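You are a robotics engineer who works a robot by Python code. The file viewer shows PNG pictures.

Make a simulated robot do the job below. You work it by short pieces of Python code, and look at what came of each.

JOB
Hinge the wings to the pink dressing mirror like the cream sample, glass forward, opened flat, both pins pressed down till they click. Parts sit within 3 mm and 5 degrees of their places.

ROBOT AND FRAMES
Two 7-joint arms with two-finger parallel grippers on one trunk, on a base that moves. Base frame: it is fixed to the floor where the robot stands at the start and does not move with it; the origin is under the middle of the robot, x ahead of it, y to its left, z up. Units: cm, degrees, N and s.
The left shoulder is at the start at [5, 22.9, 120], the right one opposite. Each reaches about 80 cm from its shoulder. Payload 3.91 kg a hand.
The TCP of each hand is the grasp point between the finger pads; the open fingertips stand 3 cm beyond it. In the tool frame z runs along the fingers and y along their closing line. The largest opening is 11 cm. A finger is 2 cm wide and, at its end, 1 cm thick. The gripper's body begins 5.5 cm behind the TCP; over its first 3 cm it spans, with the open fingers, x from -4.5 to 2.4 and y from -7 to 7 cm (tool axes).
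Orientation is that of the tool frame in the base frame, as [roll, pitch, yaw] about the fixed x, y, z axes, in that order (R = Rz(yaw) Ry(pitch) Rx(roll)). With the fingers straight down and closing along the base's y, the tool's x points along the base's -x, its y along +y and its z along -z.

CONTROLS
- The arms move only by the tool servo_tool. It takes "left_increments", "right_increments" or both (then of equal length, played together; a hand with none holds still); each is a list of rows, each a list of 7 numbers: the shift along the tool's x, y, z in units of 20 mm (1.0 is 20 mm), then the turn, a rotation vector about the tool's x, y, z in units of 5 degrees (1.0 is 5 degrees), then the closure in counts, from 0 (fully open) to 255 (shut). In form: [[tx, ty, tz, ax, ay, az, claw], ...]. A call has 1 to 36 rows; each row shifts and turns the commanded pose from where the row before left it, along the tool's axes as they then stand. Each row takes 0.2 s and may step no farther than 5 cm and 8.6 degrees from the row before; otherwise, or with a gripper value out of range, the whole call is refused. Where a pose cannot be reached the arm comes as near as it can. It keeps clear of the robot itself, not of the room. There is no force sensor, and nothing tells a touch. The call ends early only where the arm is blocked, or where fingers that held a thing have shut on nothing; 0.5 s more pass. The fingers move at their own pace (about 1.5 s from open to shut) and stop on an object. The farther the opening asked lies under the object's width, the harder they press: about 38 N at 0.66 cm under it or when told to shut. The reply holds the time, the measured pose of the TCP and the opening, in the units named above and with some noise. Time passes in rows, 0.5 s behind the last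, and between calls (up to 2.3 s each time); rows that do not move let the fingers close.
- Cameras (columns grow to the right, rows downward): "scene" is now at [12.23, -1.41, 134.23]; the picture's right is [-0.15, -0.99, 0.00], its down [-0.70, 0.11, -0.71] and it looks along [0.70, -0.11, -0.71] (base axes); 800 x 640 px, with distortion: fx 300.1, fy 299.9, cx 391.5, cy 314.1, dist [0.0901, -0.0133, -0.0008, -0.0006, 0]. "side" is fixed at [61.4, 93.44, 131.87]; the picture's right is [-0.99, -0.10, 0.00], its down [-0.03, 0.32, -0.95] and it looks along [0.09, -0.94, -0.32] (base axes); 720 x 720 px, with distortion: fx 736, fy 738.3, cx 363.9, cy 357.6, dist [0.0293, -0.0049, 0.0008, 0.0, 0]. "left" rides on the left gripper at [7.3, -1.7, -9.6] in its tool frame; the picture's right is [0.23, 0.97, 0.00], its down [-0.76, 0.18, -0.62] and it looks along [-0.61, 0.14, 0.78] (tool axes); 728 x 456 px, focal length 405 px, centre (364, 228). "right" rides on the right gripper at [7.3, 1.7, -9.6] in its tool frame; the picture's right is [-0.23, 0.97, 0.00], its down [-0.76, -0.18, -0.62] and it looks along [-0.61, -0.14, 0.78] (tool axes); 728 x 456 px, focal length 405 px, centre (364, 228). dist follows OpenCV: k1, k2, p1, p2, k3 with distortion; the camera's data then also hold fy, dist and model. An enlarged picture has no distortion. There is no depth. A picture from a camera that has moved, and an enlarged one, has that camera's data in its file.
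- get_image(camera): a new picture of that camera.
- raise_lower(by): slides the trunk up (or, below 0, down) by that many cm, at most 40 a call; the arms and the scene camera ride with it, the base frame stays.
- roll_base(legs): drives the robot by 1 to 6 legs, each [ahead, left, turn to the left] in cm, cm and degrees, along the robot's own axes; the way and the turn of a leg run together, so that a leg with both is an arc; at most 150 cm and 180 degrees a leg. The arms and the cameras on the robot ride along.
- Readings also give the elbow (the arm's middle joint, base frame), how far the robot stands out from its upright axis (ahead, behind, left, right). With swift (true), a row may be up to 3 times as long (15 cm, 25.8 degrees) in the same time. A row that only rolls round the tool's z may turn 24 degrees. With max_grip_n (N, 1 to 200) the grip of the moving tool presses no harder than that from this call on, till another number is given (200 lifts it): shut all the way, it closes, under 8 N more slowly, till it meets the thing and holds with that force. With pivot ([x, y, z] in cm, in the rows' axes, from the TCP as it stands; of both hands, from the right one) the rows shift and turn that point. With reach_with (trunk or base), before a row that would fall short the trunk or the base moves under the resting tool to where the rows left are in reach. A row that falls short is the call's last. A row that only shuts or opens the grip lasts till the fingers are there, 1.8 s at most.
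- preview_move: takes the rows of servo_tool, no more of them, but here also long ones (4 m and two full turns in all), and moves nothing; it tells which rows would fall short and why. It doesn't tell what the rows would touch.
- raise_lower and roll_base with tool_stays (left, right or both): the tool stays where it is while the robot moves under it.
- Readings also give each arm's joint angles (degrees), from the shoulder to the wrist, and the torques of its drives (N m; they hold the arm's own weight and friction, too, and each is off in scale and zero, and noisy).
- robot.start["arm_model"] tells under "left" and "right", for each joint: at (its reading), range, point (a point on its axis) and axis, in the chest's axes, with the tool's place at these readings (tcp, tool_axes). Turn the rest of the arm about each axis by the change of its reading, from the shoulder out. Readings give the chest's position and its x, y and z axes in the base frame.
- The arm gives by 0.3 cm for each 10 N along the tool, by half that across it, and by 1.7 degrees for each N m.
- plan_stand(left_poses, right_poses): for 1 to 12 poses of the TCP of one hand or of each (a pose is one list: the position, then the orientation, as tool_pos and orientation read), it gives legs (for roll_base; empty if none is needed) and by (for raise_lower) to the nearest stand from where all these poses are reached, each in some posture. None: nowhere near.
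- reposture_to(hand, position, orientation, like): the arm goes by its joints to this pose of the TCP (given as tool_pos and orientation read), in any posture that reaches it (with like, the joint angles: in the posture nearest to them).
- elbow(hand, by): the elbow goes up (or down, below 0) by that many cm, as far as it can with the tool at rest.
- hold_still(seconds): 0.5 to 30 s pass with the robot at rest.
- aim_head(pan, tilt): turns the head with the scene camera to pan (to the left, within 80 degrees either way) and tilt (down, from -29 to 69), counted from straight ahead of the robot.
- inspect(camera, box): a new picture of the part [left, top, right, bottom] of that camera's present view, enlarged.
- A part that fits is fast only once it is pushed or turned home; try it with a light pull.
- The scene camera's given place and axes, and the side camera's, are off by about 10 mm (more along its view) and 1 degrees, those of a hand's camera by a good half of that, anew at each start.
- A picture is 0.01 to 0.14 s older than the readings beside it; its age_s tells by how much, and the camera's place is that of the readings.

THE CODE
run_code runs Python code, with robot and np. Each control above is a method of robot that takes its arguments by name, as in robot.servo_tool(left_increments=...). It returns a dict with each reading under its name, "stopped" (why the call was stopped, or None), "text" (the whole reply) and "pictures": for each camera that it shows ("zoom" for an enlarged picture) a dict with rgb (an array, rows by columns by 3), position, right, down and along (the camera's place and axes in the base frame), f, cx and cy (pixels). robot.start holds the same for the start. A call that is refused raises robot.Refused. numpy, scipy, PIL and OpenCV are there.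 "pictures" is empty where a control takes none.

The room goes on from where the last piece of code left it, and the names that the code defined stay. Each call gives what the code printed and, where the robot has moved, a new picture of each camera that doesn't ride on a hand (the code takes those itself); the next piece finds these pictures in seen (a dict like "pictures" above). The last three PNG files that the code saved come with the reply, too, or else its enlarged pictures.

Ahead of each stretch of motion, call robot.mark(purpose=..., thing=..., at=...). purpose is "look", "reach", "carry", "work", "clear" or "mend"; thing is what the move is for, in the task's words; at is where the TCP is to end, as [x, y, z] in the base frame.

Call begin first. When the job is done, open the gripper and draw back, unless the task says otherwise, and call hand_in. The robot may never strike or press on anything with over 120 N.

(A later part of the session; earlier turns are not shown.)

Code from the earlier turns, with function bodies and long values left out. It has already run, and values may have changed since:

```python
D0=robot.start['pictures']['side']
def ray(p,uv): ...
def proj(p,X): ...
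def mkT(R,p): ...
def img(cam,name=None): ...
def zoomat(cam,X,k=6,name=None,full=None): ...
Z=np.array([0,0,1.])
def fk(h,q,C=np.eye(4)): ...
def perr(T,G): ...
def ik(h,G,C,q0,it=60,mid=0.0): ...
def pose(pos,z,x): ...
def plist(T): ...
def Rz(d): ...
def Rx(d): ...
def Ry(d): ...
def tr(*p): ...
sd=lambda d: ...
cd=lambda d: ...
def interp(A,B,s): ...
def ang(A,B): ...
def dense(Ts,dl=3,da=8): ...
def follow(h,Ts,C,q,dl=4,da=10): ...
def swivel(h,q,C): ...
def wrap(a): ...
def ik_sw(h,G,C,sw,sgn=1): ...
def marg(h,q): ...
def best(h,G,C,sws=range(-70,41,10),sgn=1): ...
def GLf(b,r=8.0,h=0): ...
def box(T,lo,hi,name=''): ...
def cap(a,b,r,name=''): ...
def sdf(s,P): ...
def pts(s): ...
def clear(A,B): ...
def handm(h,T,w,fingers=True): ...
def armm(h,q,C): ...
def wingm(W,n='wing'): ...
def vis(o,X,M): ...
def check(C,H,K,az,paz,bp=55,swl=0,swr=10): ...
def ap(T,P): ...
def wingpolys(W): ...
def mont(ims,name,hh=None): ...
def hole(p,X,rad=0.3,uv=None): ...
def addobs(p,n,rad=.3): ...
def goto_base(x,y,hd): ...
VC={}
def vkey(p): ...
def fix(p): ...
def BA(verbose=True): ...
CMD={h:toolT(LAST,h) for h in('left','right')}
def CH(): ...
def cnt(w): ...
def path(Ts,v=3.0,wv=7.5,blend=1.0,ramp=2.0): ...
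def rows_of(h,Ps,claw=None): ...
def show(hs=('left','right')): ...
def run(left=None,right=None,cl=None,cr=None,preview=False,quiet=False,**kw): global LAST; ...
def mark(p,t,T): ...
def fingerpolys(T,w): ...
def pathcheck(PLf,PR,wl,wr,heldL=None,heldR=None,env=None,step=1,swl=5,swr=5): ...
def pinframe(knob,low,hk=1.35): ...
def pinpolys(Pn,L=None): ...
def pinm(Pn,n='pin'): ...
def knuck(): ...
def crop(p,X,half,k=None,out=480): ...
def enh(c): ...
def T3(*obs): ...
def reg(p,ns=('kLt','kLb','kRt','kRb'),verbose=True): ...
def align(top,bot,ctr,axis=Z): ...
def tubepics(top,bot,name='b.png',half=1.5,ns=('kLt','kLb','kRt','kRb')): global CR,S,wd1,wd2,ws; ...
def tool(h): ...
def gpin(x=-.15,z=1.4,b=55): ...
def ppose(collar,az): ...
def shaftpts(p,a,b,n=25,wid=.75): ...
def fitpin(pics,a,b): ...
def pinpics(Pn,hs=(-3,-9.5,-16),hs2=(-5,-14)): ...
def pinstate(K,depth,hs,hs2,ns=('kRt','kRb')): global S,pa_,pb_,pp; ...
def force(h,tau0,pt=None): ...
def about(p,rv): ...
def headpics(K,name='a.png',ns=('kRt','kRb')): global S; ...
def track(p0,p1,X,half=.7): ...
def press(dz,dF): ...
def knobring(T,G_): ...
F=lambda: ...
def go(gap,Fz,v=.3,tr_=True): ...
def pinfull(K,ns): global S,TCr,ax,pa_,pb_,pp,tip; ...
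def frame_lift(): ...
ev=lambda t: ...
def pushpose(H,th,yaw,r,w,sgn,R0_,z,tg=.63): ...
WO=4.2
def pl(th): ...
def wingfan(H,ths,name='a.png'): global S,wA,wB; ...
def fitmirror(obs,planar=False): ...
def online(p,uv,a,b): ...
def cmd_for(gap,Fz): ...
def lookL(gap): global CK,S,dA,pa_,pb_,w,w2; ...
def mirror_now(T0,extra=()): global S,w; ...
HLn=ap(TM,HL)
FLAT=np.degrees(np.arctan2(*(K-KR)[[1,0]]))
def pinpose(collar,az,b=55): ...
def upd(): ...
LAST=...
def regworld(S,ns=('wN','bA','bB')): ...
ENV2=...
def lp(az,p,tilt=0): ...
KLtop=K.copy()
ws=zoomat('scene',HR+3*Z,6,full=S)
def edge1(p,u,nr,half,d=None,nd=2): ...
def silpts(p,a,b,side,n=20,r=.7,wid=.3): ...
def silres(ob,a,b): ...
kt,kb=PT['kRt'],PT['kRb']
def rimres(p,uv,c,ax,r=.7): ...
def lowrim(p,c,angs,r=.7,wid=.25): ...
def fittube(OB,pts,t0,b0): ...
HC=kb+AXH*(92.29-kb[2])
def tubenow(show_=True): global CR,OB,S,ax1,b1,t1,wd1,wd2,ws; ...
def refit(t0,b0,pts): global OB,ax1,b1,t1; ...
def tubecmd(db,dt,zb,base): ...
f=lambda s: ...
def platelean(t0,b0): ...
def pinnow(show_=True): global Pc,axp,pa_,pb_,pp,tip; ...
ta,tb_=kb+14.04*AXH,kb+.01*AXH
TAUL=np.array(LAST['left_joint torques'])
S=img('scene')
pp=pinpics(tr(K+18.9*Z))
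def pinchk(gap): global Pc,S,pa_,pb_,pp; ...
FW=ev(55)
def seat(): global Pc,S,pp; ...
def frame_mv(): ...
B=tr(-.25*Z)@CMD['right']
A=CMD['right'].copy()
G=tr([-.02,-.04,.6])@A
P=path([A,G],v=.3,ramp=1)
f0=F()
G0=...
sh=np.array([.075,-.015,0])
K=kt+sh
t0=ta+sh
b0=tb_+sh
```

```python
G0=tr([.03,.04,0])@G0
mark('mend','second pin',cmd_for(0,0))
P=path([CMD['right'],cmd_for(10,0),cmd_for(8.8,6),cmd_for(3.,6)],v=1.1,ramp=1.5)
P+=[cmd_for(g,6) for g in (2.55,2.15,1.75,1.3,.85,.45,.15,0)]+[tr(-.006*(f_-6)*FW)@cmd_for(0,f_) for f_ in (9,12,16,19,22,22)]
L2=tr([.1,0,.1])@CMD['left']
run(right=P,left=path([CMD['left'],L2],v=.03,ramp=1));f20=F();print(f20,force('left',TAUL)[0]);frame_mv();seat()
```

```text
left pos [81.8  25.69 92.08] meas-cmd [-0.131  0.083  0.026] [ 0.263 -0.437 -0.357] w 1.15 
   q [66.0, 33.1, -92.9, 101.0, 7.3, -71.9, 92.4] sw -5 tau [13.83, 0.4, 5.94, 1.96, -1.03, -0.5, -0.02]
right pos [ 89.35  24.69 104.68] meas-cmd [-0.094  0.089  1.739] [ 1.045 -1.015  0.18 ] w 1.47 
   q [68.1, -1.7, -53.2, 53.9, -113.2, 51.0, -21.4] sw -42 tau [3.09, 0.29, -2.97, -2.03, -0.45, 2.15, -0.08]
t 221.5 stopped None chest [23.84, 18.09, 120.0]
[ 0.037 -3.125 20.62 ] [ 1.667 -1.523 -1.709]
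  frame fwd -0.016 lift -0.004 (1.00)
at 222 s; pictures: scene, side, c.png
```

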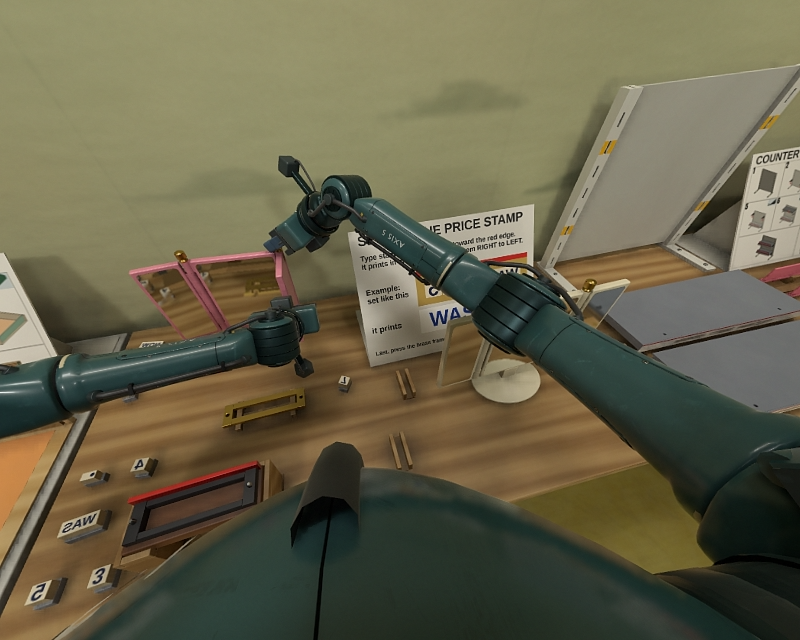

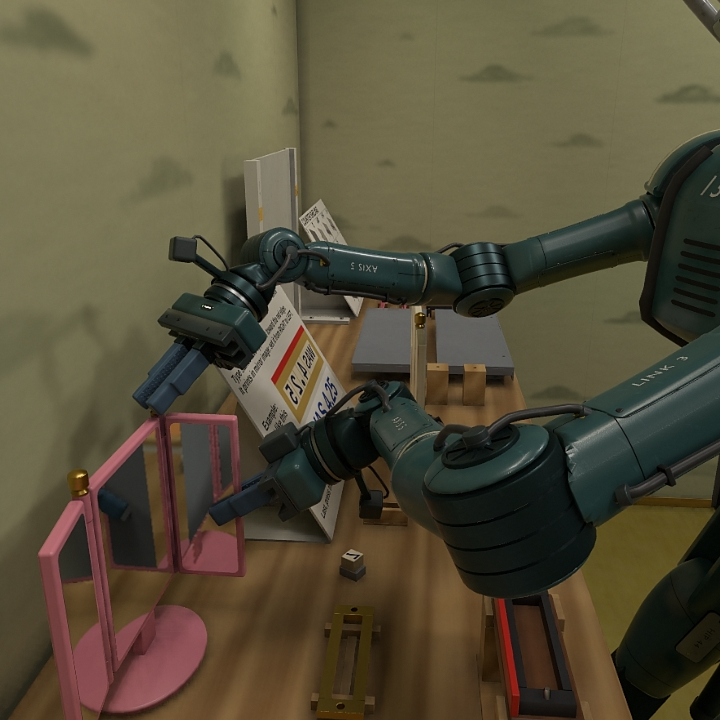

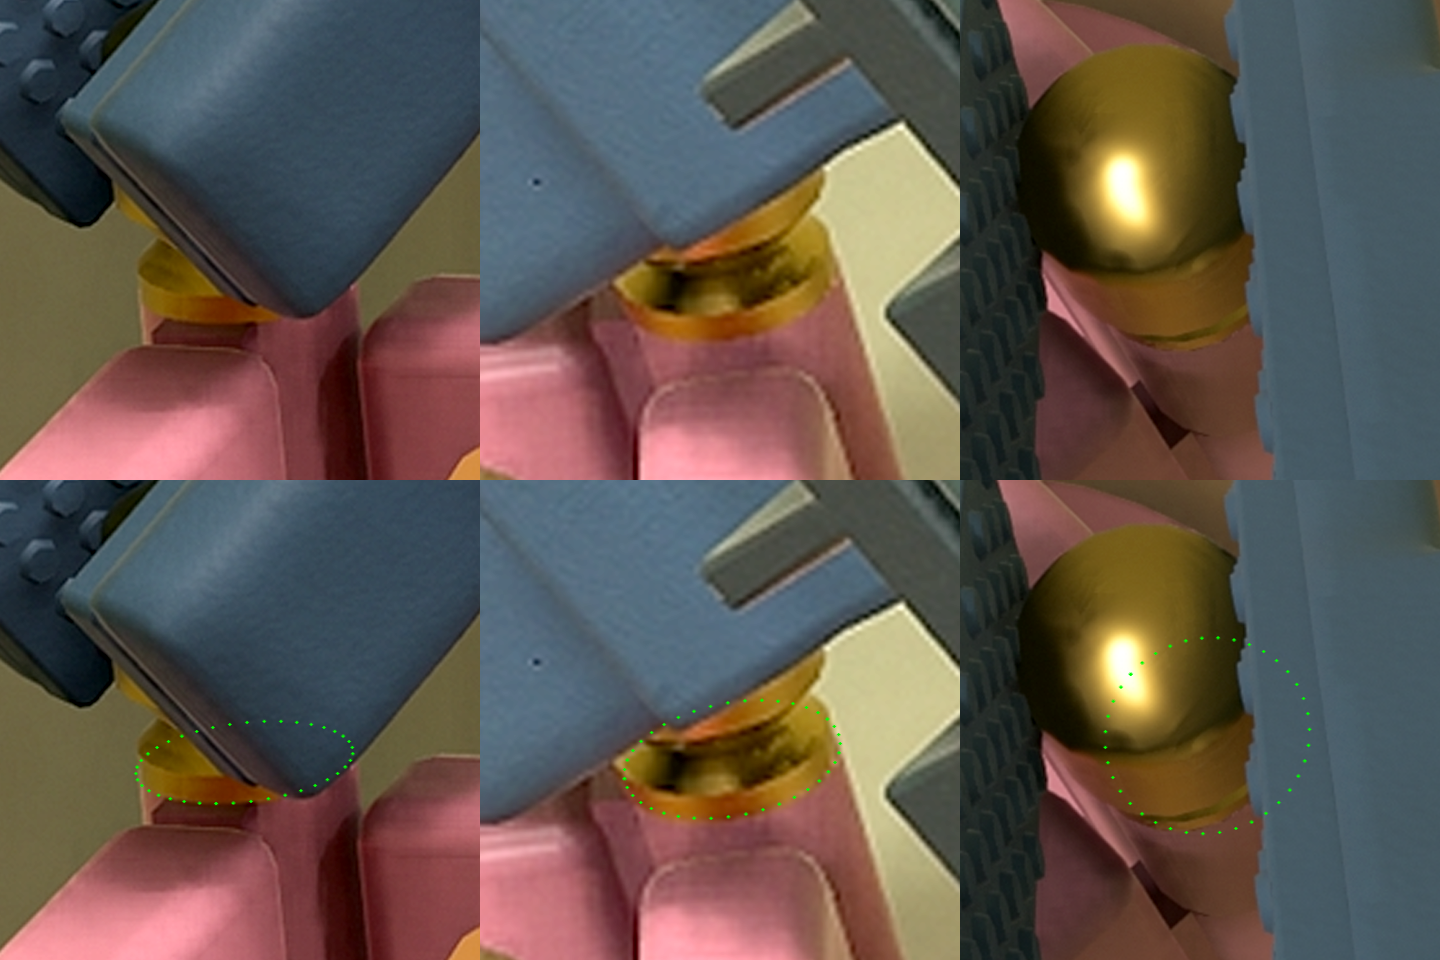

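```python
ppF=pp
B=cmd_for(0,6.5);mark('clear','second pin',B)
P=path([CMD['right'],B],v=.4,ramp=1)
run(right=P+[B,B],cr=[255]*(len(P)-1)+[cnt(3.4)]*3);print(F(),force('left',TAUL)[0]);frame_mv();seat()
```

```text
right pos [ 89.32  24.53 104.05] meas-cmd [-0.077 -0.005  0.006] [ 0.205 -0.083  0.087] w 3.47 
   q [68.0, -1.8, -53.5, 53.6, -113.2, 51.3, -21.3] sw -42 tau [17.24, -1.71, 3.55, 2.85, 0.45, -0.79, 0.03]
t 222.9 stopped None chest [24.05, 18.09, 119.98]
[ 1.798  0.157 -0.776] [ 0.621 -1.129 -0.186]
  frame fwd 0.198 lift -0.174 (0.97)
at 223 s; pictures: scene, side, c.png
```

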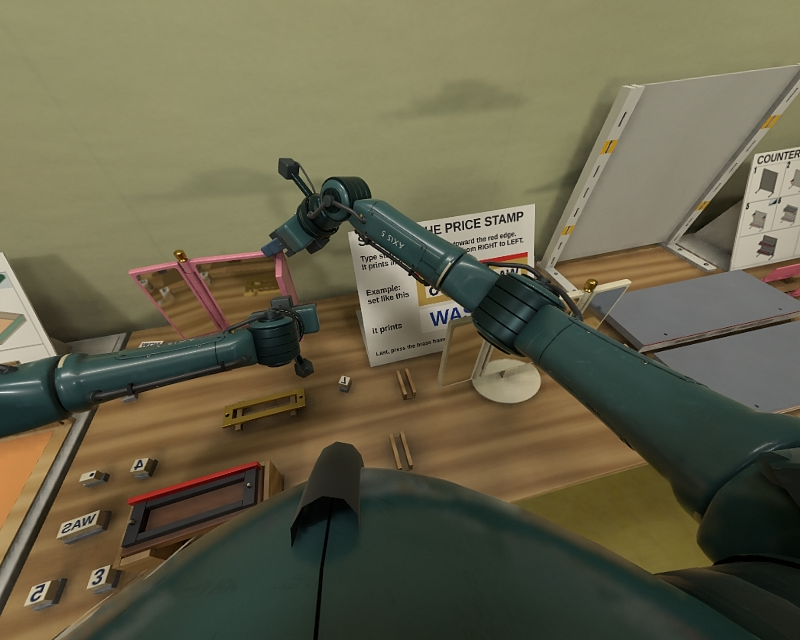

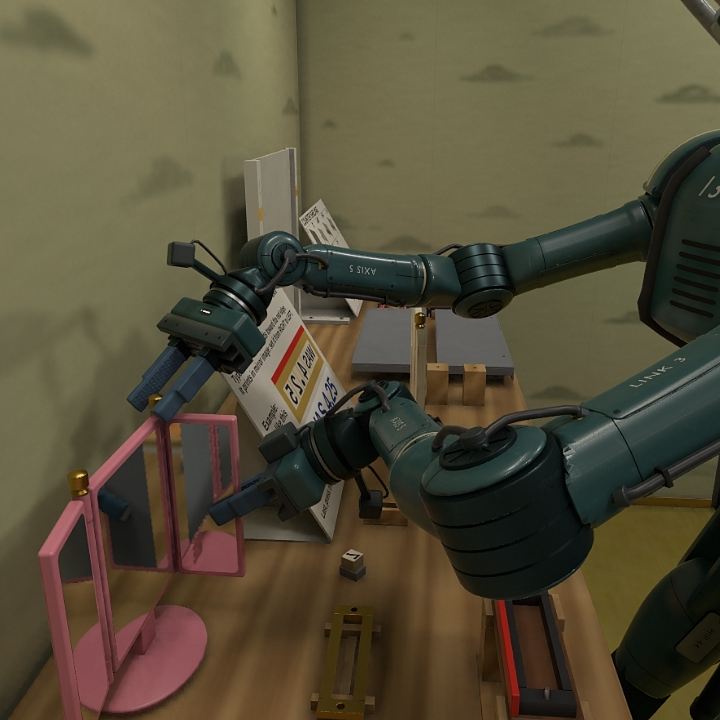

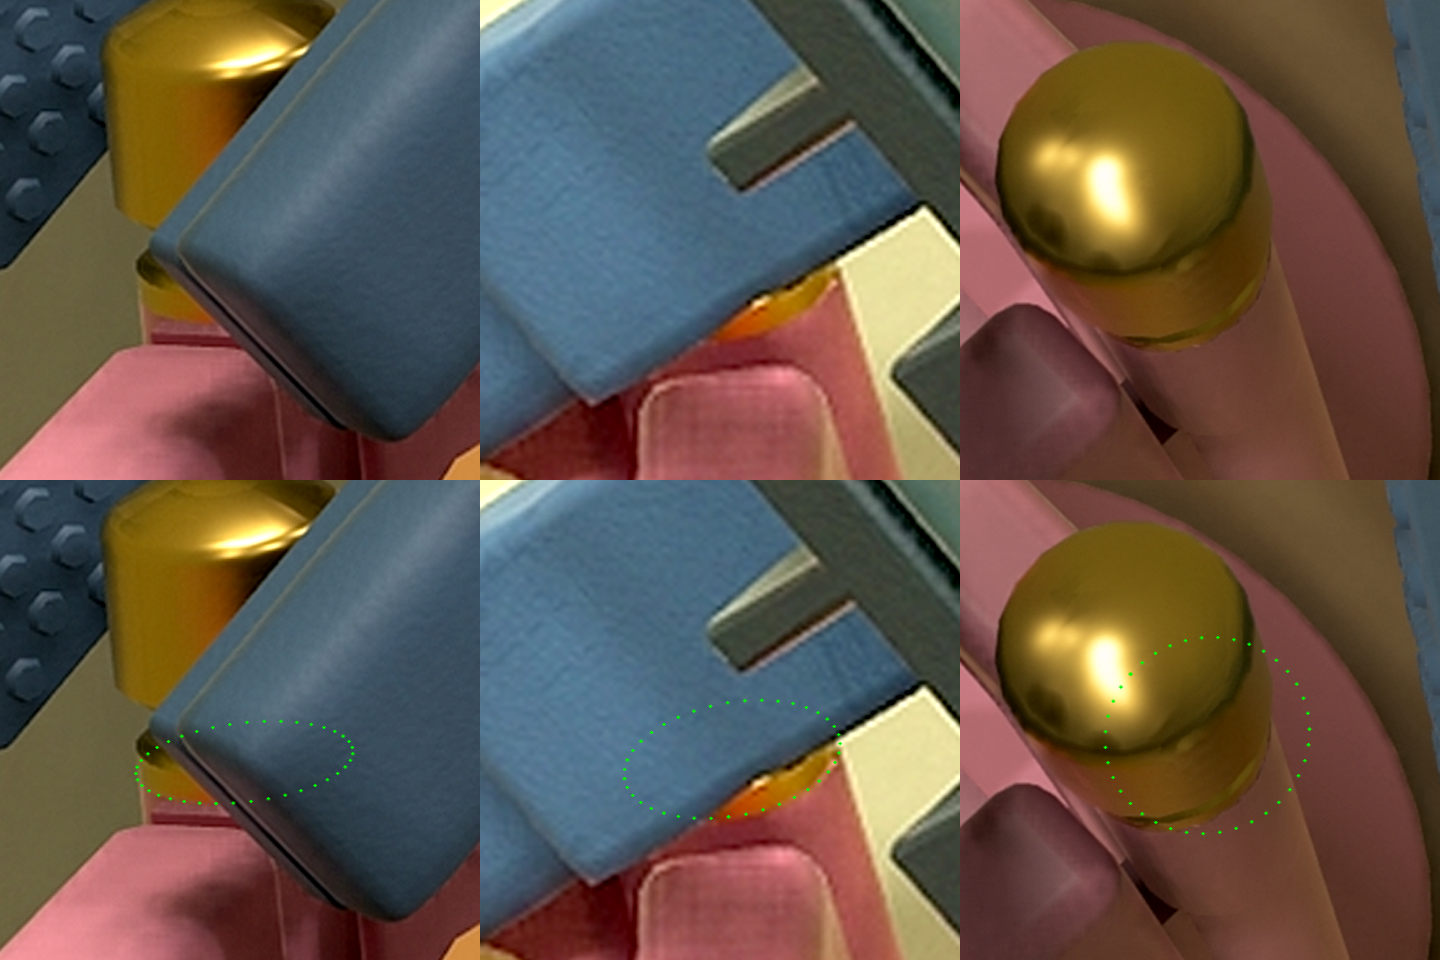

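```python
HRc=HC+sh;FLAT2=np.degrees(np.arctan2(*(KLtop-K)[[1,0]]));print(FLAT2)
RL0=CMD['left'][:3,:3].copy();zL=CMD['left'][2,3]
def push2(H,th,yaw,r,w,sgn,side=1,tg=.68):
    """finger `side` (tool +y/-y) touches the glass; its inner corner is at radius r"""
    R=Rz(yaw)@RL0;n=ev(th+90*sgn);cs=np.array([R@np.array([-.96,side*y,3.0]) for y in(w/2,w/2+.9)])
    p=H+(r-cs[0]@ev(th))*ev(th)+(tg-(cs@n).min())*n;p[2]=zL;return mkT(R,p)
THE=FLAT2+180
yw=lambda th:-10*(th-180)/(THE-180)
rr=lambda th:5.35+.9*min(1,(th-180)/50)
ths=np.linspace(183,THE-5,14)
WL=[CMD['left']]+[push2(HRc,t,yw(t),rr(t),WO,-1) for t in ths]
PLf=[CMD['left']]*3+path(WL,v=.75,blend=.5,ramp=2.5)
A=CMD['right'];R1=tr(3*Z)@A@tr(0,0,-2);R2=mkT(Rz(-20)@A[:3,:3],[76,6,117])
PR=path([A,R1,R2],v=2.2)
env=[e for e in ENV2 if e[-1] not in('mirror','chest','pin1')]
pathcheck(PLf,PR,WO,3.4,env=env,swl=-6,swr=-40);pathcheck(PLf,PR,WO,3.4,env=env,swl=-6,swr=-20)
print([np.round(T[:3,3],1) for T in WL[::3]],WL[-1][:3,3])
for sw in(-40,-25): q=ik_sw('right',R2,CH(),sw);print(q.round(),fk('right',q,CH())[1][3].round(1))
print(ik_sw('left',WL[-1],CH(),-6,-1).round())
run(left=PLf,right=PR,cl=cnt(WO),preview=True)
for yaw in(-10,0,10,20):
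    T=push2(HLn,FLAT2,yaw,5.6,WO,1);q=ik_sw('left',T,CH(),-6,-1);print(yaw,T[:3,3].round(1),q.round(),clear(handm('left',T,WO)+armm('left',q,CH()),env))
```

```text
89.59536158439845
19 15 [(5.2, 'left xbox', 'right rail', 0), (2.9, 'left finger', 'sign', 17), (2.9, 'right upper', 'samplepin', 3)]
19 15 [(5.2, 'left xbox', 'right rail', 0), (2.9, 'left finger', 'sign', 17), (3.3, 'right body', 'sign', 0)]
[array([81.9, 25.6, 92.1]), array([81.4, 22.8, 92.1]), array([81.7, 20.9, 92.1]), array([82.6, 19.2, 92.1]), array([84.3, 18.2, 92.1])] [85.487 17.895 92.054]
[  63.   31.  -39.  112. -123.   80.   20.] [ 50.6 -22.2 109. ]
[  74.   40.  -54.  112. -117.   69.   27.] [ 49.6 -25.7 114.2]
[ 68.  22. -93.  87.  11. -61.  86.]
19 rows: every row is in reach
-10 [86.1 46.5 92.1] [ 46.  61. -63.  95.  24. -33.  55.] (9.2, 'left cam', 'brass')
0 [86.6 45.9 92.1] [ 50.  57. -69.  96.  14. -44.  71.] (8.6, 'left cam', 'brass')
10 [87.  45.4 92.1] [ 55.  53. -75.  95.  10. -56.  81.] (8.2, 'left cam', 'brass')
20 [87.5 45.  92.1] [ 59.  48. -79.  93.  10. -67.  89.] (8.2, 'left cam', 'brass')
at 223 s; pictures: scene, side
```

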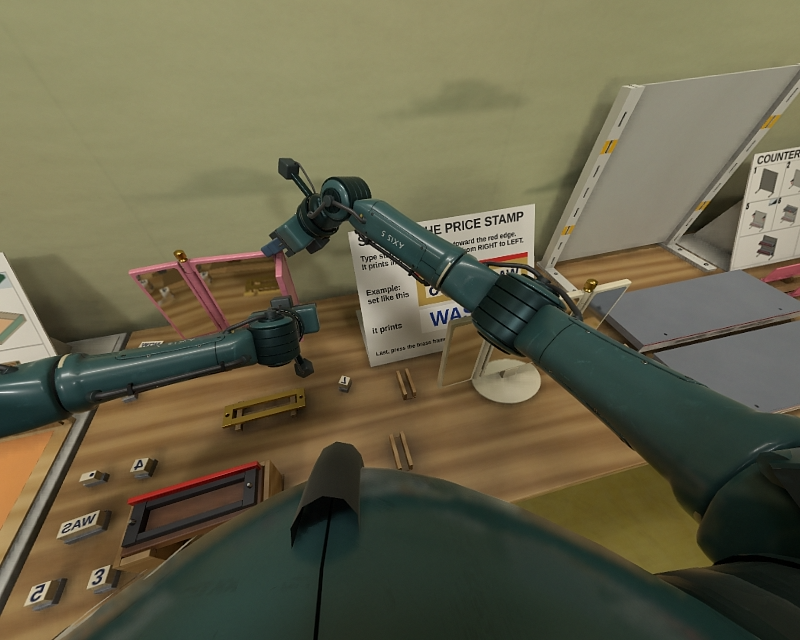

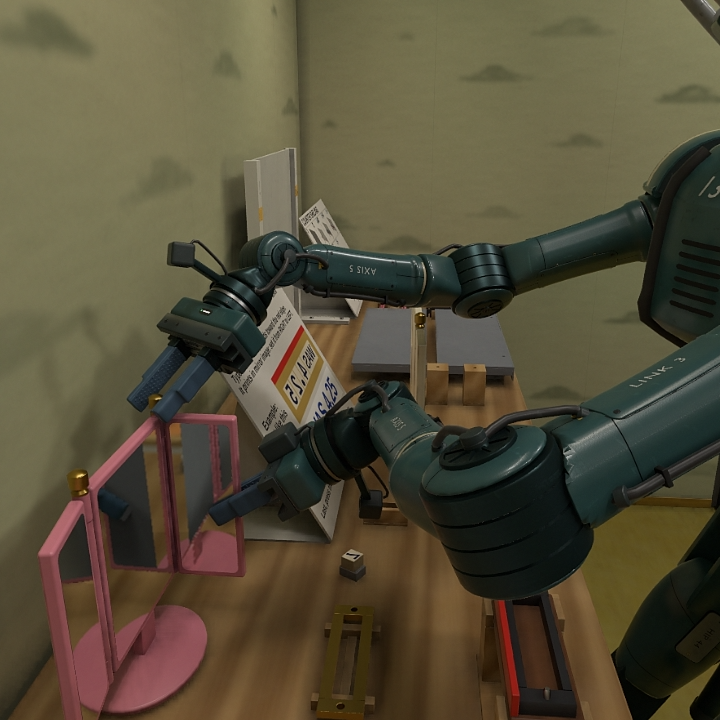

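```python
R2=mkT(A[:3,:3],[82,14,121]);PR=path([A,R1,R2],v=2.2)
pathcheck(PLf,PR,WO,3.4,env=env,swl=-6,swr=-43)
q=ik_sw('right',R2,CH(),-43);print(fk('right',q,CH())[1][3].round(1),clear(armm('right',q,CH()),env))
mark('work','second wing',WL[-1])
run(left=PLf,right=PR,cl=cnt(WO))
wingfan(HRc,[THE-5,THE,THE-10],'a.png')
```

```text
19 12 [(5.2, 'left xbox', 'right rail', 0), (2.9, 'left finger', 'sign', 17), (2.9, 'right upper', 'samplepin', 2)]
[ 55.8 -15.  113.7] (7.2, 'right upper', 'samplepin')
left pos [85.22 17.89 92.2 ] meas-cmd [-0.267 -0.005  0.146] [ 0.54  -0.328  0.19 ] w 4.16 
   q [67.8, 21.8, -92.4, 87.0, 10.4, -61.8, 85.5] sw -7 tau [14.15, -0.88, 5.73, 1.39, -0.92, 0.11, 0.04]
right pos [ 81.87  14.04 121.08] meas-cmd [-0.13  0.04  0.08] [ 0.205 -0.083  0.087] w 3.47 
   q [76.1, 17.4, -44.6, 84.2, -106.6, 73.6, -5.3] sw -41 tau [15.19, 0.68, 4.55, 1.19, 0.2, -0.87, 0.02]
t 227.0 stopped None chest [24.07, 18.07, 120.1]
at 227 s; pictures: scene, side, a.png
```

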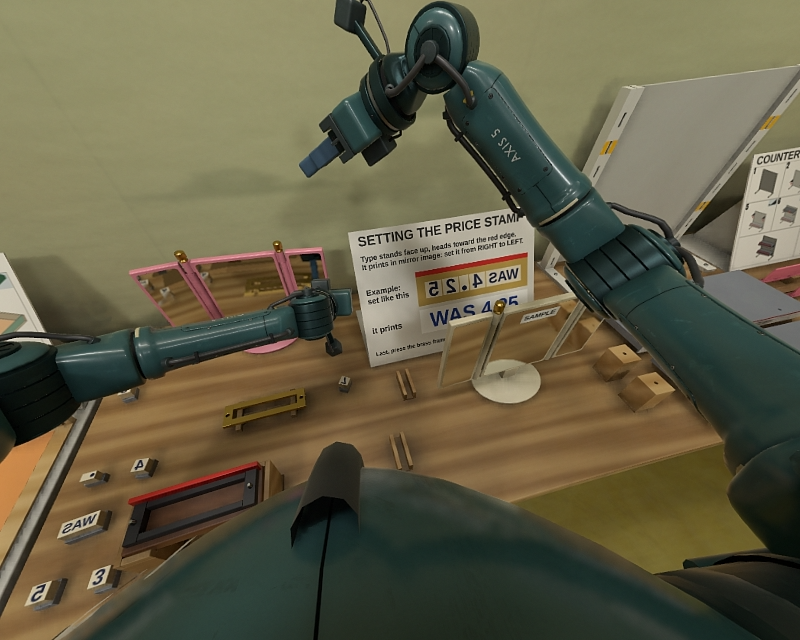

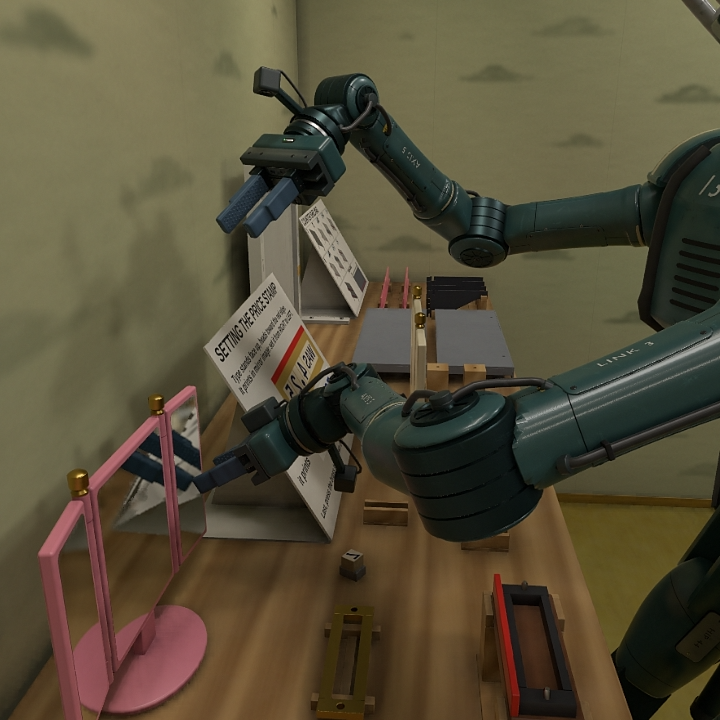

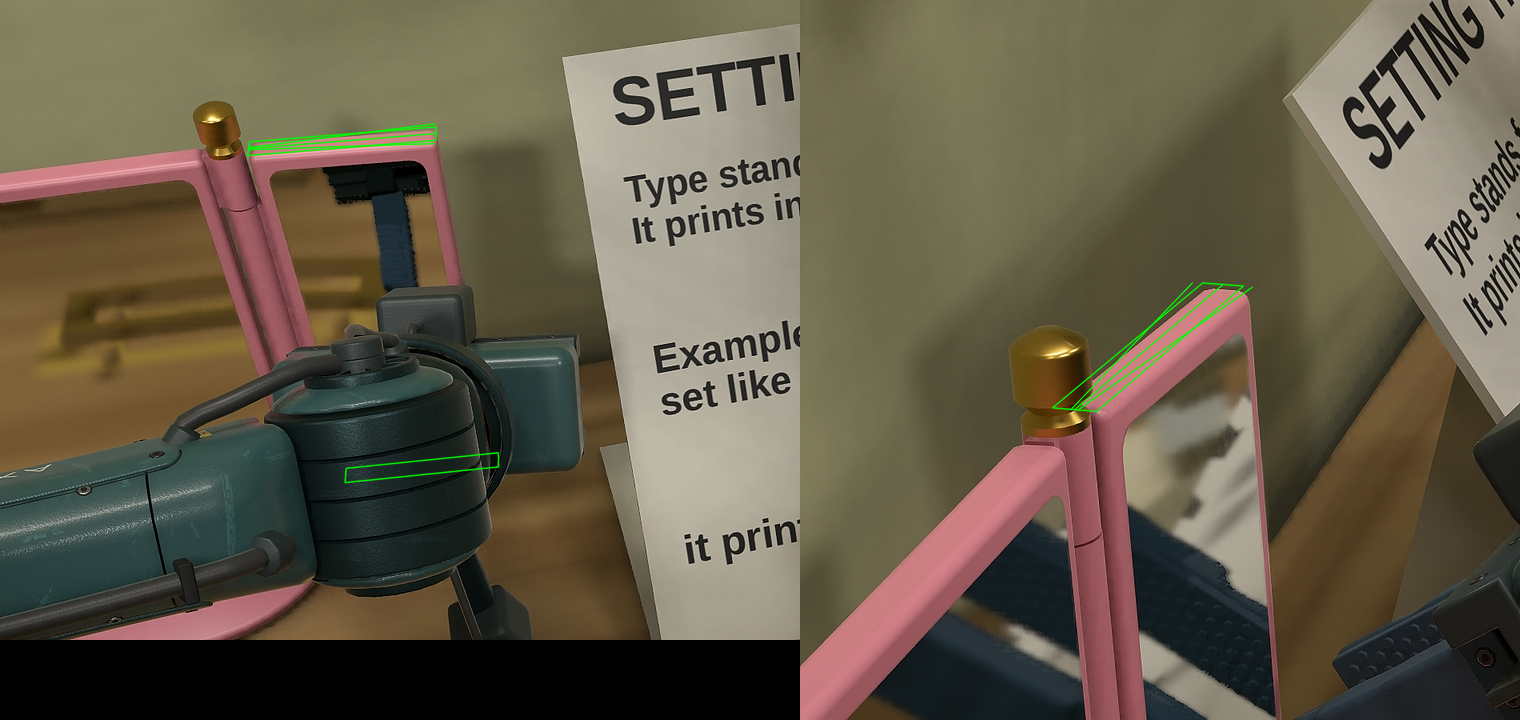

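```python
def topaz(p,H,th,r0,r1,back):
    """azimuth of the far top edge seen in p"""
    q=fix(p);P=[];Hh,W=p['rgb'].shape[:2]
    for r in np.linspace(r0,r1,30):
        X=H+r*ev(th)+.41*ev(back)+9.38*Z;u=proj(q,X);d=proj(q,X+ev(th))-u;d/=np.linalg.norm(d);nr=np.array([d[1],-d[0]]);nr*=np.sign(nr@(proj(q,X+Z)-u))
        if not(25<u[0]<W-25 and 25<u[1]<Hh-25): continue
        s=p['f']/((X-q['position'])@q['along']);uv,g=edge1(p,u,nr,.45*s);o,dr=ray(q,uv);P.append(o+dr*(X[2]-o[2])/dr[2])
    P=np.array(P)-H;c=np.polyfit(P@ev(th),P@ev(th+90),1);return round(th+np.degrees(np.arctan(c[0])),2),round(float(np.std(np.polyval(c,P@ev(th))-P@ev(th+90))),3),round(c[1],2)
def angles(thL,thR):
    global S
    S=img('scene');VC.setdefault(vkey(S),VC[vkey(ws)]);out=[]
    for cam,full in(('side',D0),('scene',S)):
        fr=topaz(zoomat(cam,(K+KLtop)/2,6,full=full),HRc,FLAT2,1.8,12.5,0)
        wr=topaz(zoomat(cam,K+4.5*ev(thR),6,full=full),HRc,thR,2.8,7.8,thR+90)
        wl=topaz(zoomat(cam,KLtop+4.5*ev(thL),6,full=full),HLn,thL,1.6,7.7,thL-90)
        out.append((wl[0]-fr[0],fr[0]+180-wr[0]));print(cam,'frame',fr,'right',wr,'left',wl,'-> forward of flat: left %.1f right %.1f'%out[-1])
    return np.mean(out,0)
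aL,aR=angles(FLAT+11.3,THE-6.7)
```

```text
side frame (np.float64(89.5), 0.002, np.float64(-0.54)) right (np.float64(263.75), 0.003, np.float64(0.51)) left (np.float64(100.13), 0.001, np.float64(-0.56)) -> forward of flat: left 10.6 right 5.8
scene frame (np.float64(89.58), 0.005, np.float64(-0.59)) right (np.float64(264.01), 0.005, np.float64(0.53)) left (np.float64(100.93), 0.0, np.float64(-0.58)) -> forward of flat: left 11.4 right 5.6
at 227 s; pictures: 756_zoom.png, 757_zoom.png, 758_zoom.png
```

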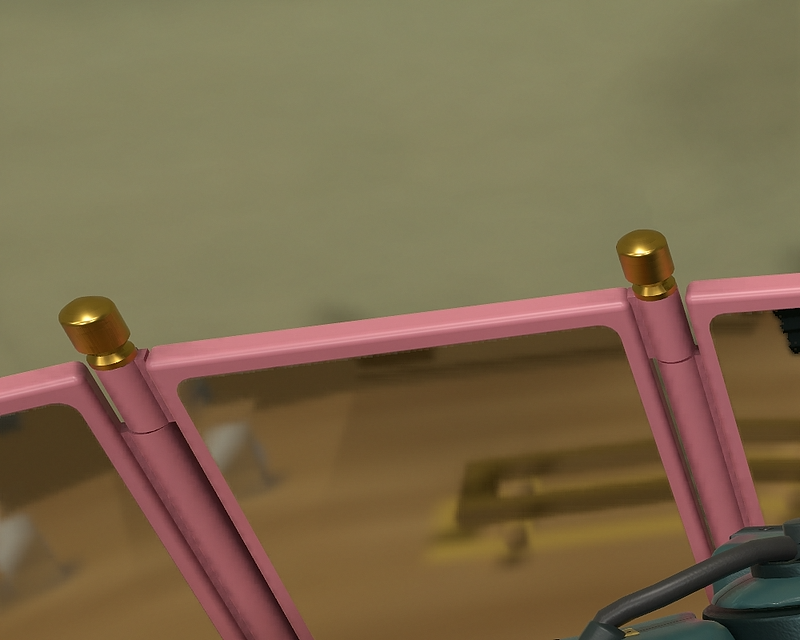

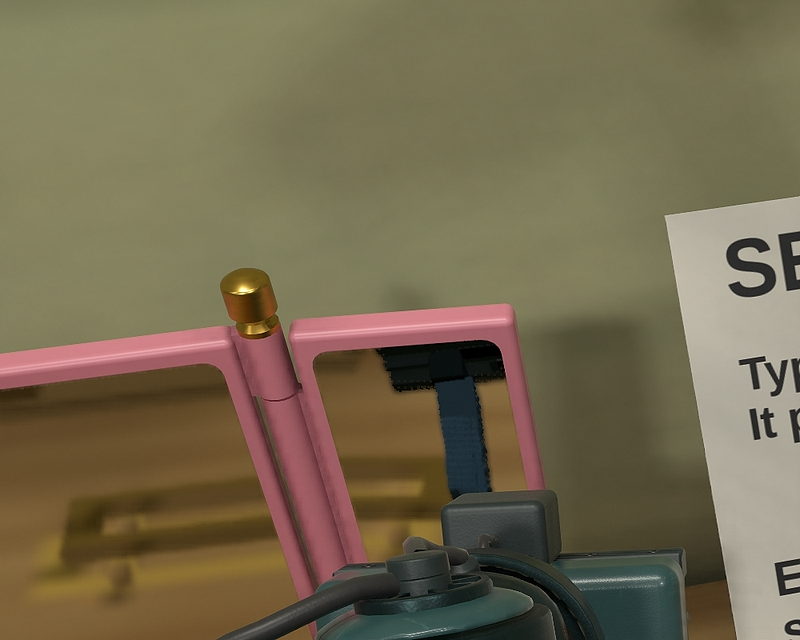

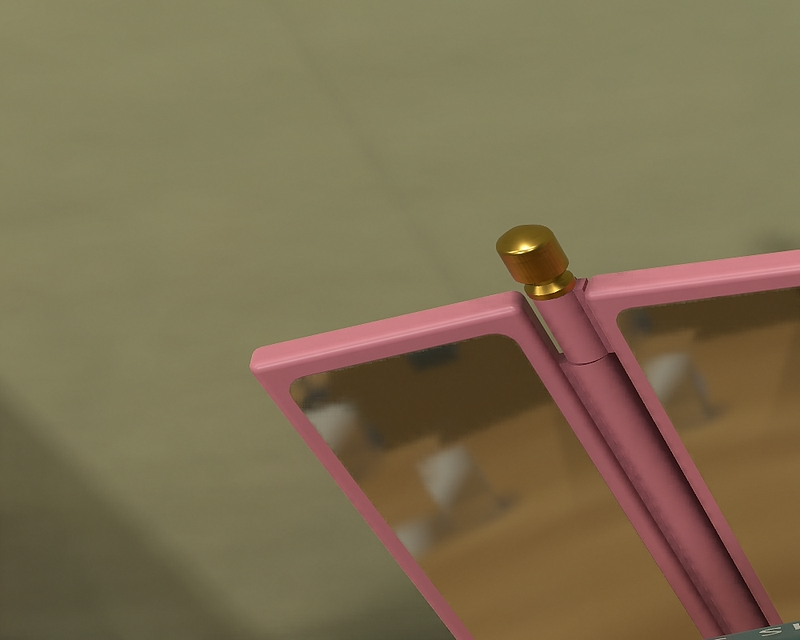

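```python
T=push2(HRc,THE+.7,yw(THE-5),6.25,WO,-1);mark('work','second wing',T)
run(left=path([CMD['left'],T],v=.2,ramp=1.5))
aL,aR=angles(FLAT+11.3,THE)
wingfan(HRc,[THE,THE-5,THE+5],'a.png')
```

```text
left pos [85.9  17.78 92.07] meas-cmd [-0.116 -0.014  0.016] [ 0.54  -0.328  0.19 ] w 4.16 
   q [68.9, 21.3, -93.6, 85.7, 11.3, -60.8, 86.0] sw -5 tau [15.08, -0.35, 5.78, 2.01, -0.79, 0.09, -0.05]
t 228.8 stopped None chest [23.95, 18.17, 120.04]
side frame (np.float64(89.5), 0.002, np.float64(-0.54)) right (np.float64(271.85), 0.072, np.float64(0.32)) left (np.float64(100.12), 0.001, np.float64(-0.56)) -> forward of flat: left 10.6 right -2.4
scene frame (np.float64(89.56), 0.004, np.float64(-0.6)) right (np.float64(269.97), 0.005, np.float64(0.55)) left (np.float64(100.93), 0.0, np.float64(-0.58)) -> forward of flat: left 11.4 right -0.4
at 229 s; pictures: scene, side, a.png
```

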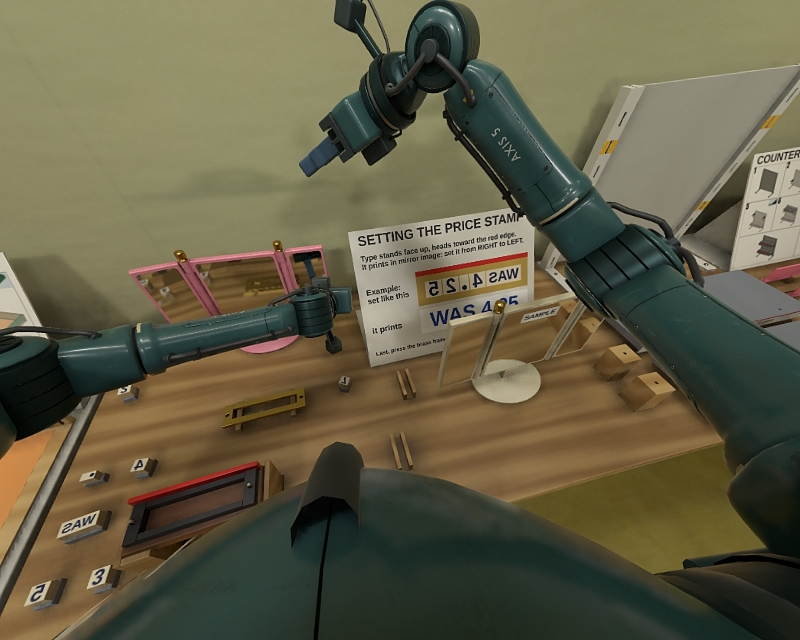

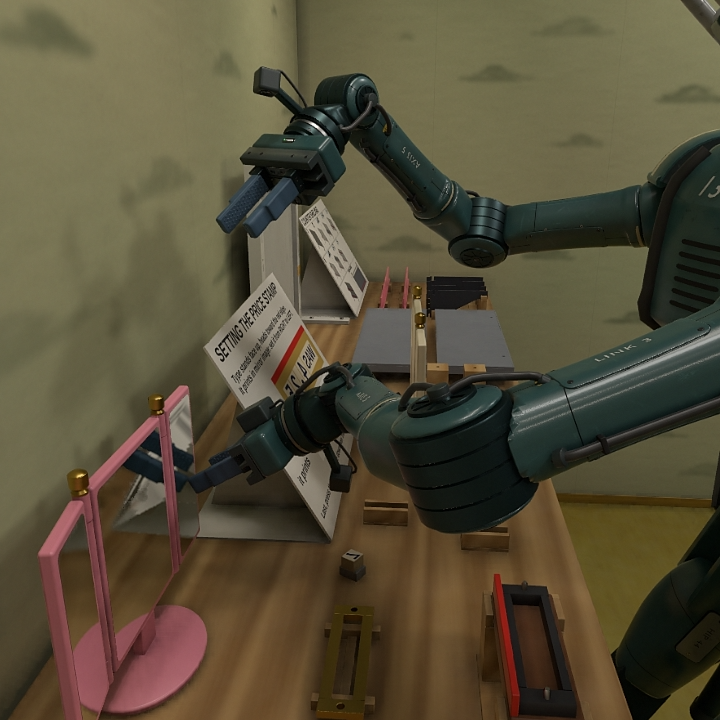

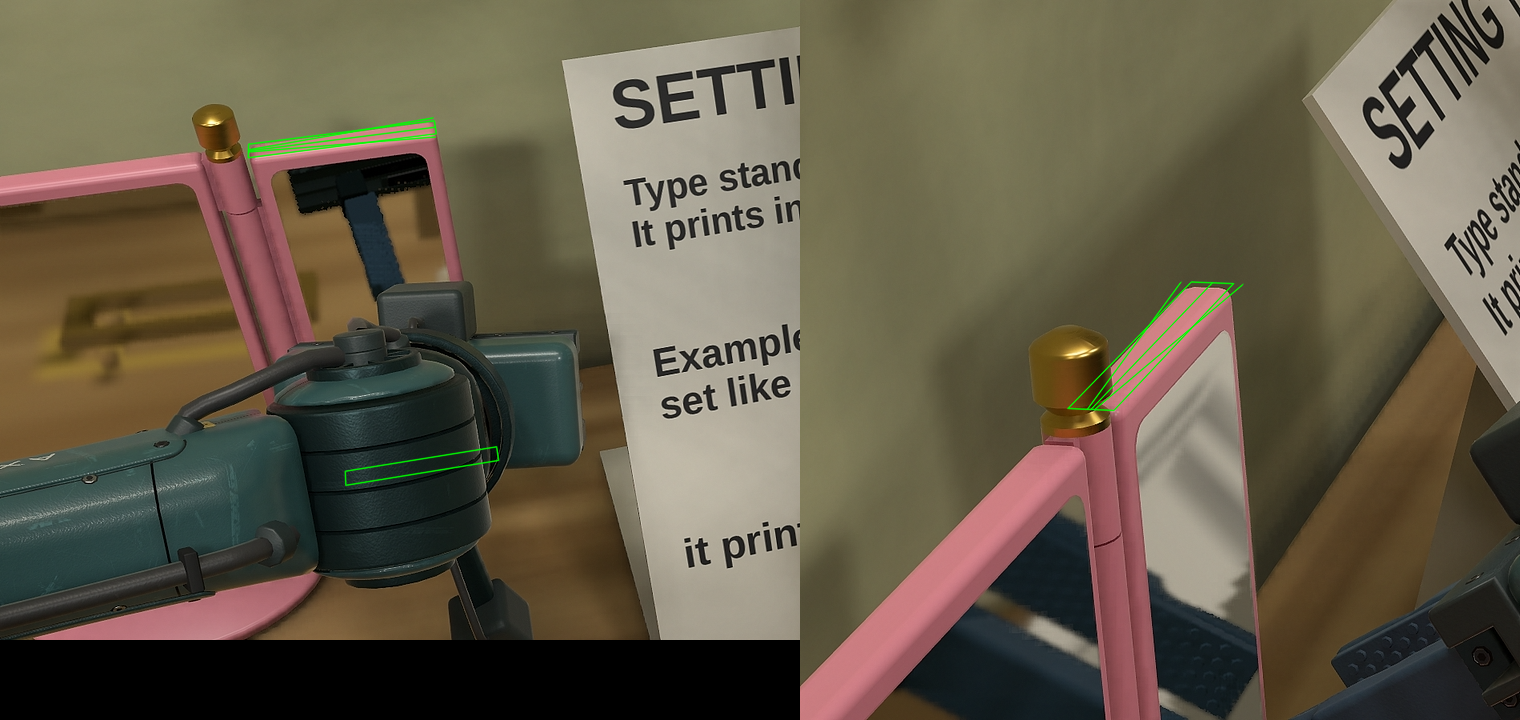

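```python
A=CMD['left'];pl2=lambda th:push2(HLn,th,10,6.25,WO,1,side=-1,tg=.62)
Tn=pl2(FLAT2+15);Te=pl2(FLAT2+3.5)
W=[A,tr([-3.8,0,0])@A,tr([-2.6,-.3,0])@Tn,Tn]
PLf=path(W,v=2.6,blend=.7,ramp=2.5)+[pl2(FLAT2+a) for a in(12,9.3,7,5.2,4,3.5)]
pathcheck(PLf,[CMD['right']],WO,3.4,env=env,swl=-6,swr=-41)
print(np.array([T[:2,3] for T in PLf]).round(1).tolist())
r=run(left=PLf,preview=True)
```

```text
24 1 [(14.3, 'left fore', 'right tip', 0), (2.6, 'left finger', 'sign', 1), (7.8, 'right upper', 'samplepin', 0)]
[[85.5, 17.8], [84.1, 17.8], [82.5, 18.7], [82.2, 20.8], [82.2, 23.3], [82.2, 25.7], [82.2, 28.2], [82.2, 30.6], [82.2, 33.1], [82.2, 35.5], [82.2, 38.0], [82.1, 40.4], [82.1, 42.9], [82.1, 45.3], [82.1, 47.7], [83.0, 49.4], [84.2, 49.8], [84.7, 49.8], [85.0, 49.9], [85.3, 50.0], [85.5, 50.1], [85.7, 50.1], [85.8, 50.1], [85.8, 50.1]]
24 rows: every row is in reach
at 229 s; pictures: scene, side
```

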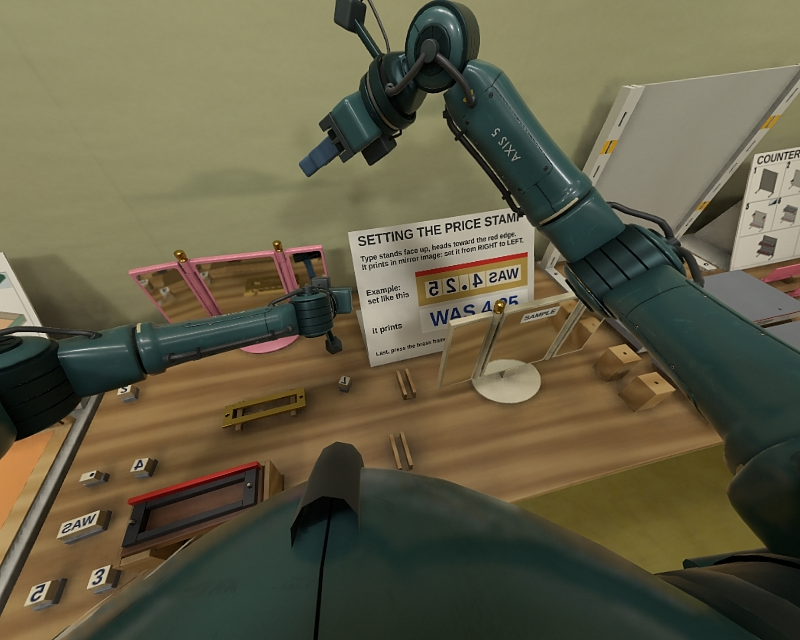

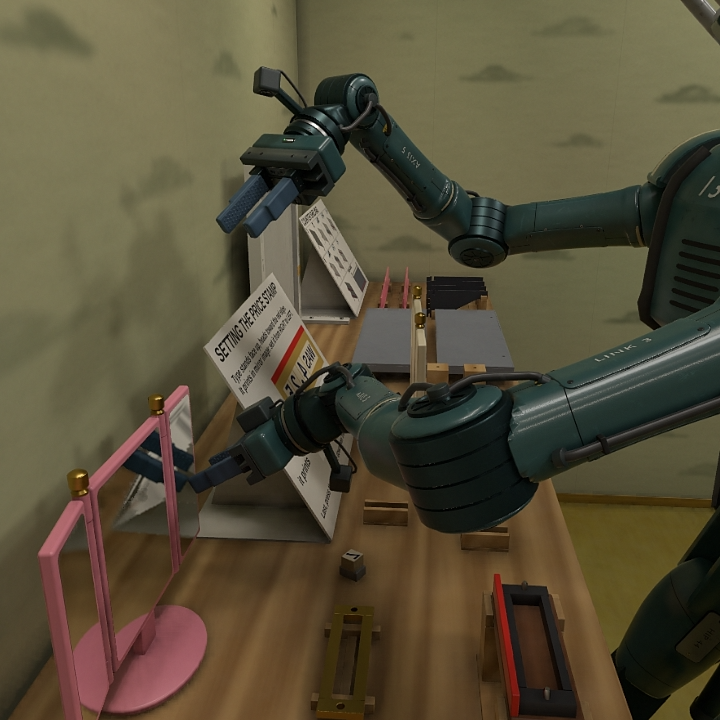

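```python
mark('mend','first wing',Te)
run(left=PLf)
def angles(thL,thR):
    global S
    S=img('scene');VC.setdefault(vkey(S),VC[vkey(ws)]);out=[]
    for cam,full in(('side',D0),('scene',S)):
        fr=topaz(zoomat(cam,(K+KLtop)/2,6,full=full),HRc,FLAT2,1.8,12.5,0)
        wr=topaz(zoomat(cam,K+4.5*ev(thR),6,full=full),HRc,thR,3.8,7.8,thR+90)
        wl=topaz(zoomat(cam,KLtop+4.5*ev(thL),6,full=full),HLn,thL,1.6,7.7,thL-90)
        out.append((wl[0]-fr[0],fr[0]+180-wr[0]));print(cam,'frame',np.array(fr),'right',np.array(wr),'left',np.array(wl),'-> forward of flat: left %.1f right %.1f'%out[-1])
    return np.mean(out,0)
aL,aR=angles(FLAT2+3.5,THE)
wingfan(HLn,[FLAT2,FLAT2-5,FLAT2+5],'a.png')
```

```text
left pos [85.84 50.13 92.23] meas-cmd [ 0.01  -0.01   0.176] [ 0.266 -0.294  0.159] w 4.16 
   q [66.2, 61.2, -91.2, 97.3, 11.0, -49.2, 89.8] sw 7 tau [12.26, 2.42, 6.67, 0.77, -0.71, 0.05, -0.06]
t 233.9 stopped None chest [23.96, 18.17, 120.02]
side frame [89.5    0.002 -0.54 ] right [270.16    0.003   0.51 ] left [92.62   0.002 -0.57 ] -> forward of flat: left 3.1 right -0.7
scene frame [89.54   0.005 -0.59 ] right [270.05    0.005   0.54 ] left [93.     0.004 -0.59 ] -> forward of flat: left 3.5 right -0.5
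at 234 s; pictures: scene, side, a.png
```

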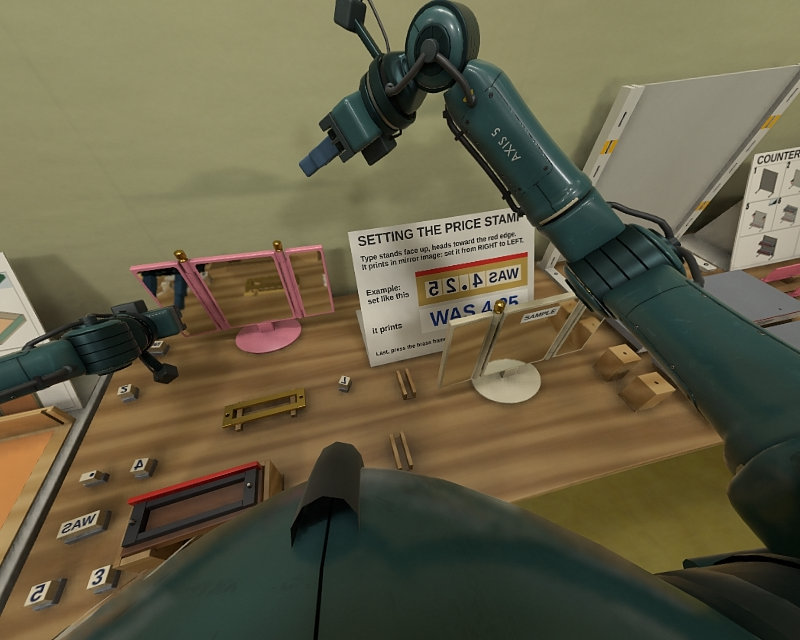

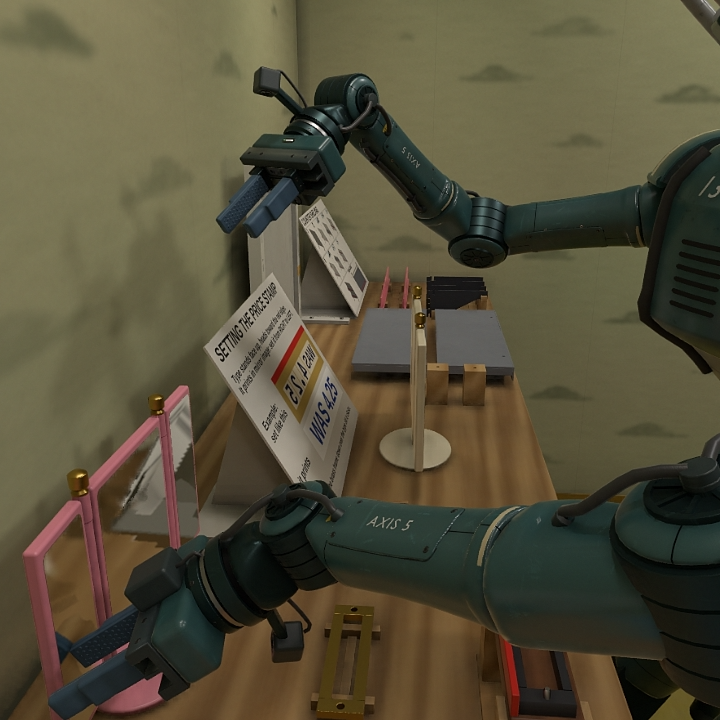

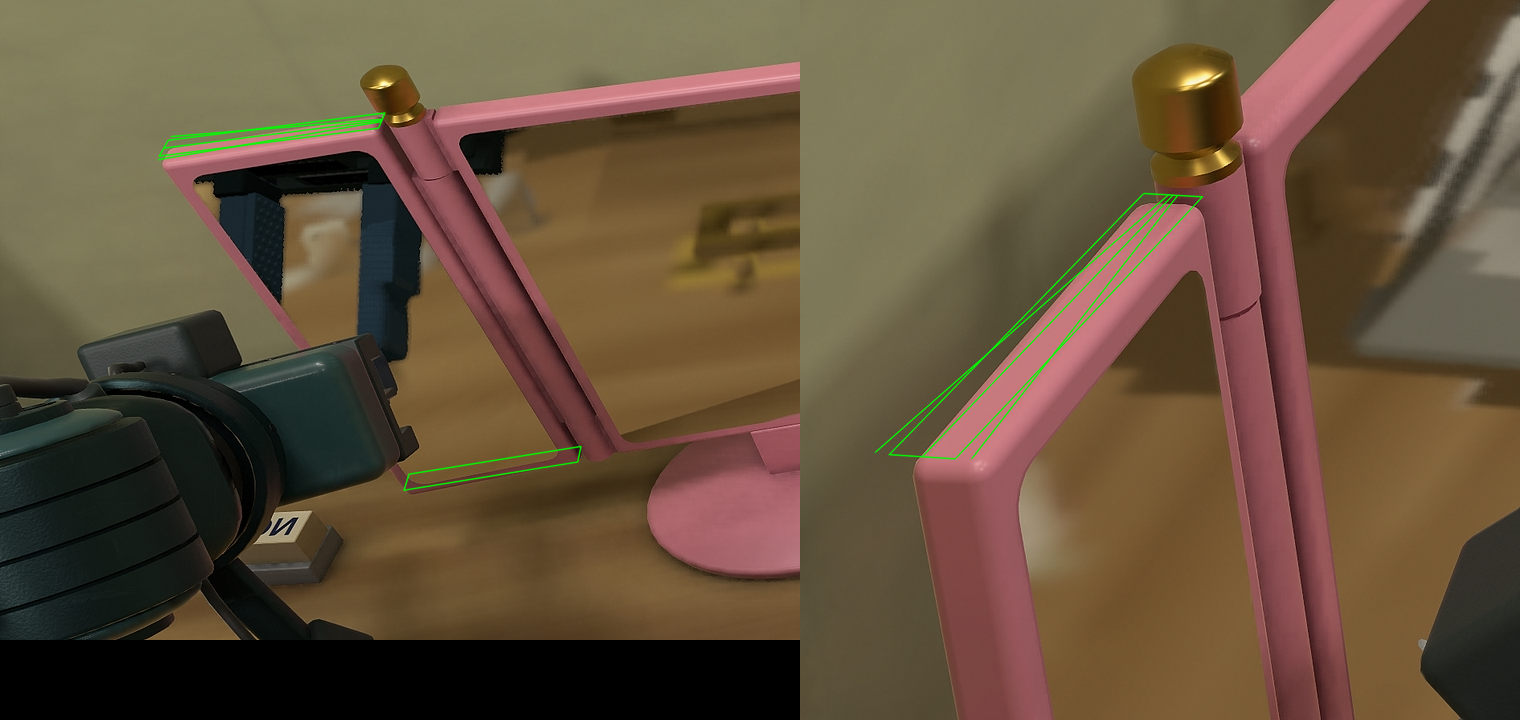

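```python
T=pl2(FLAT2+.5);mark('work','first wing',T)
run(left=path([CMD['left'],T],v=.15,ramp=1))
aL,aR=angles(FLAT2,THE)
wingfan(HLn,[FLAT2,FLAT2-5,FLAT2+5],'a.png')
```

```text
left pos [86.07 50.3  92.13] meas-cmd [-0.04   0.113  0.076] [ 0.266 -0.294  0.159] w 4.16 
   q [66.3, 61.0, -91.1, 96.6, 11.2, -48.9, 89.6] sw 7 tau [12.37, 2.62, 6.04, 0.76, -0.78, 0.02, -0.05]
t 234.7 stopped None chest [23.95, 18.16, 120.02]
side frame [89.5    0.002 -0.54 ] right [270.18    0.003   0.51 ] left [89.94   0.002 -0.57 ] -> forward of flat: left 0.4 right -0.7
scene frame [89.55   0.005 -0.59 ] right [269.91    0.005   0.55 ] left [90.23   0.004 -0.59 ] -> forward of flat: left 0.7 right -0.4
at 235 s; pictures: scene, side, a.png
```

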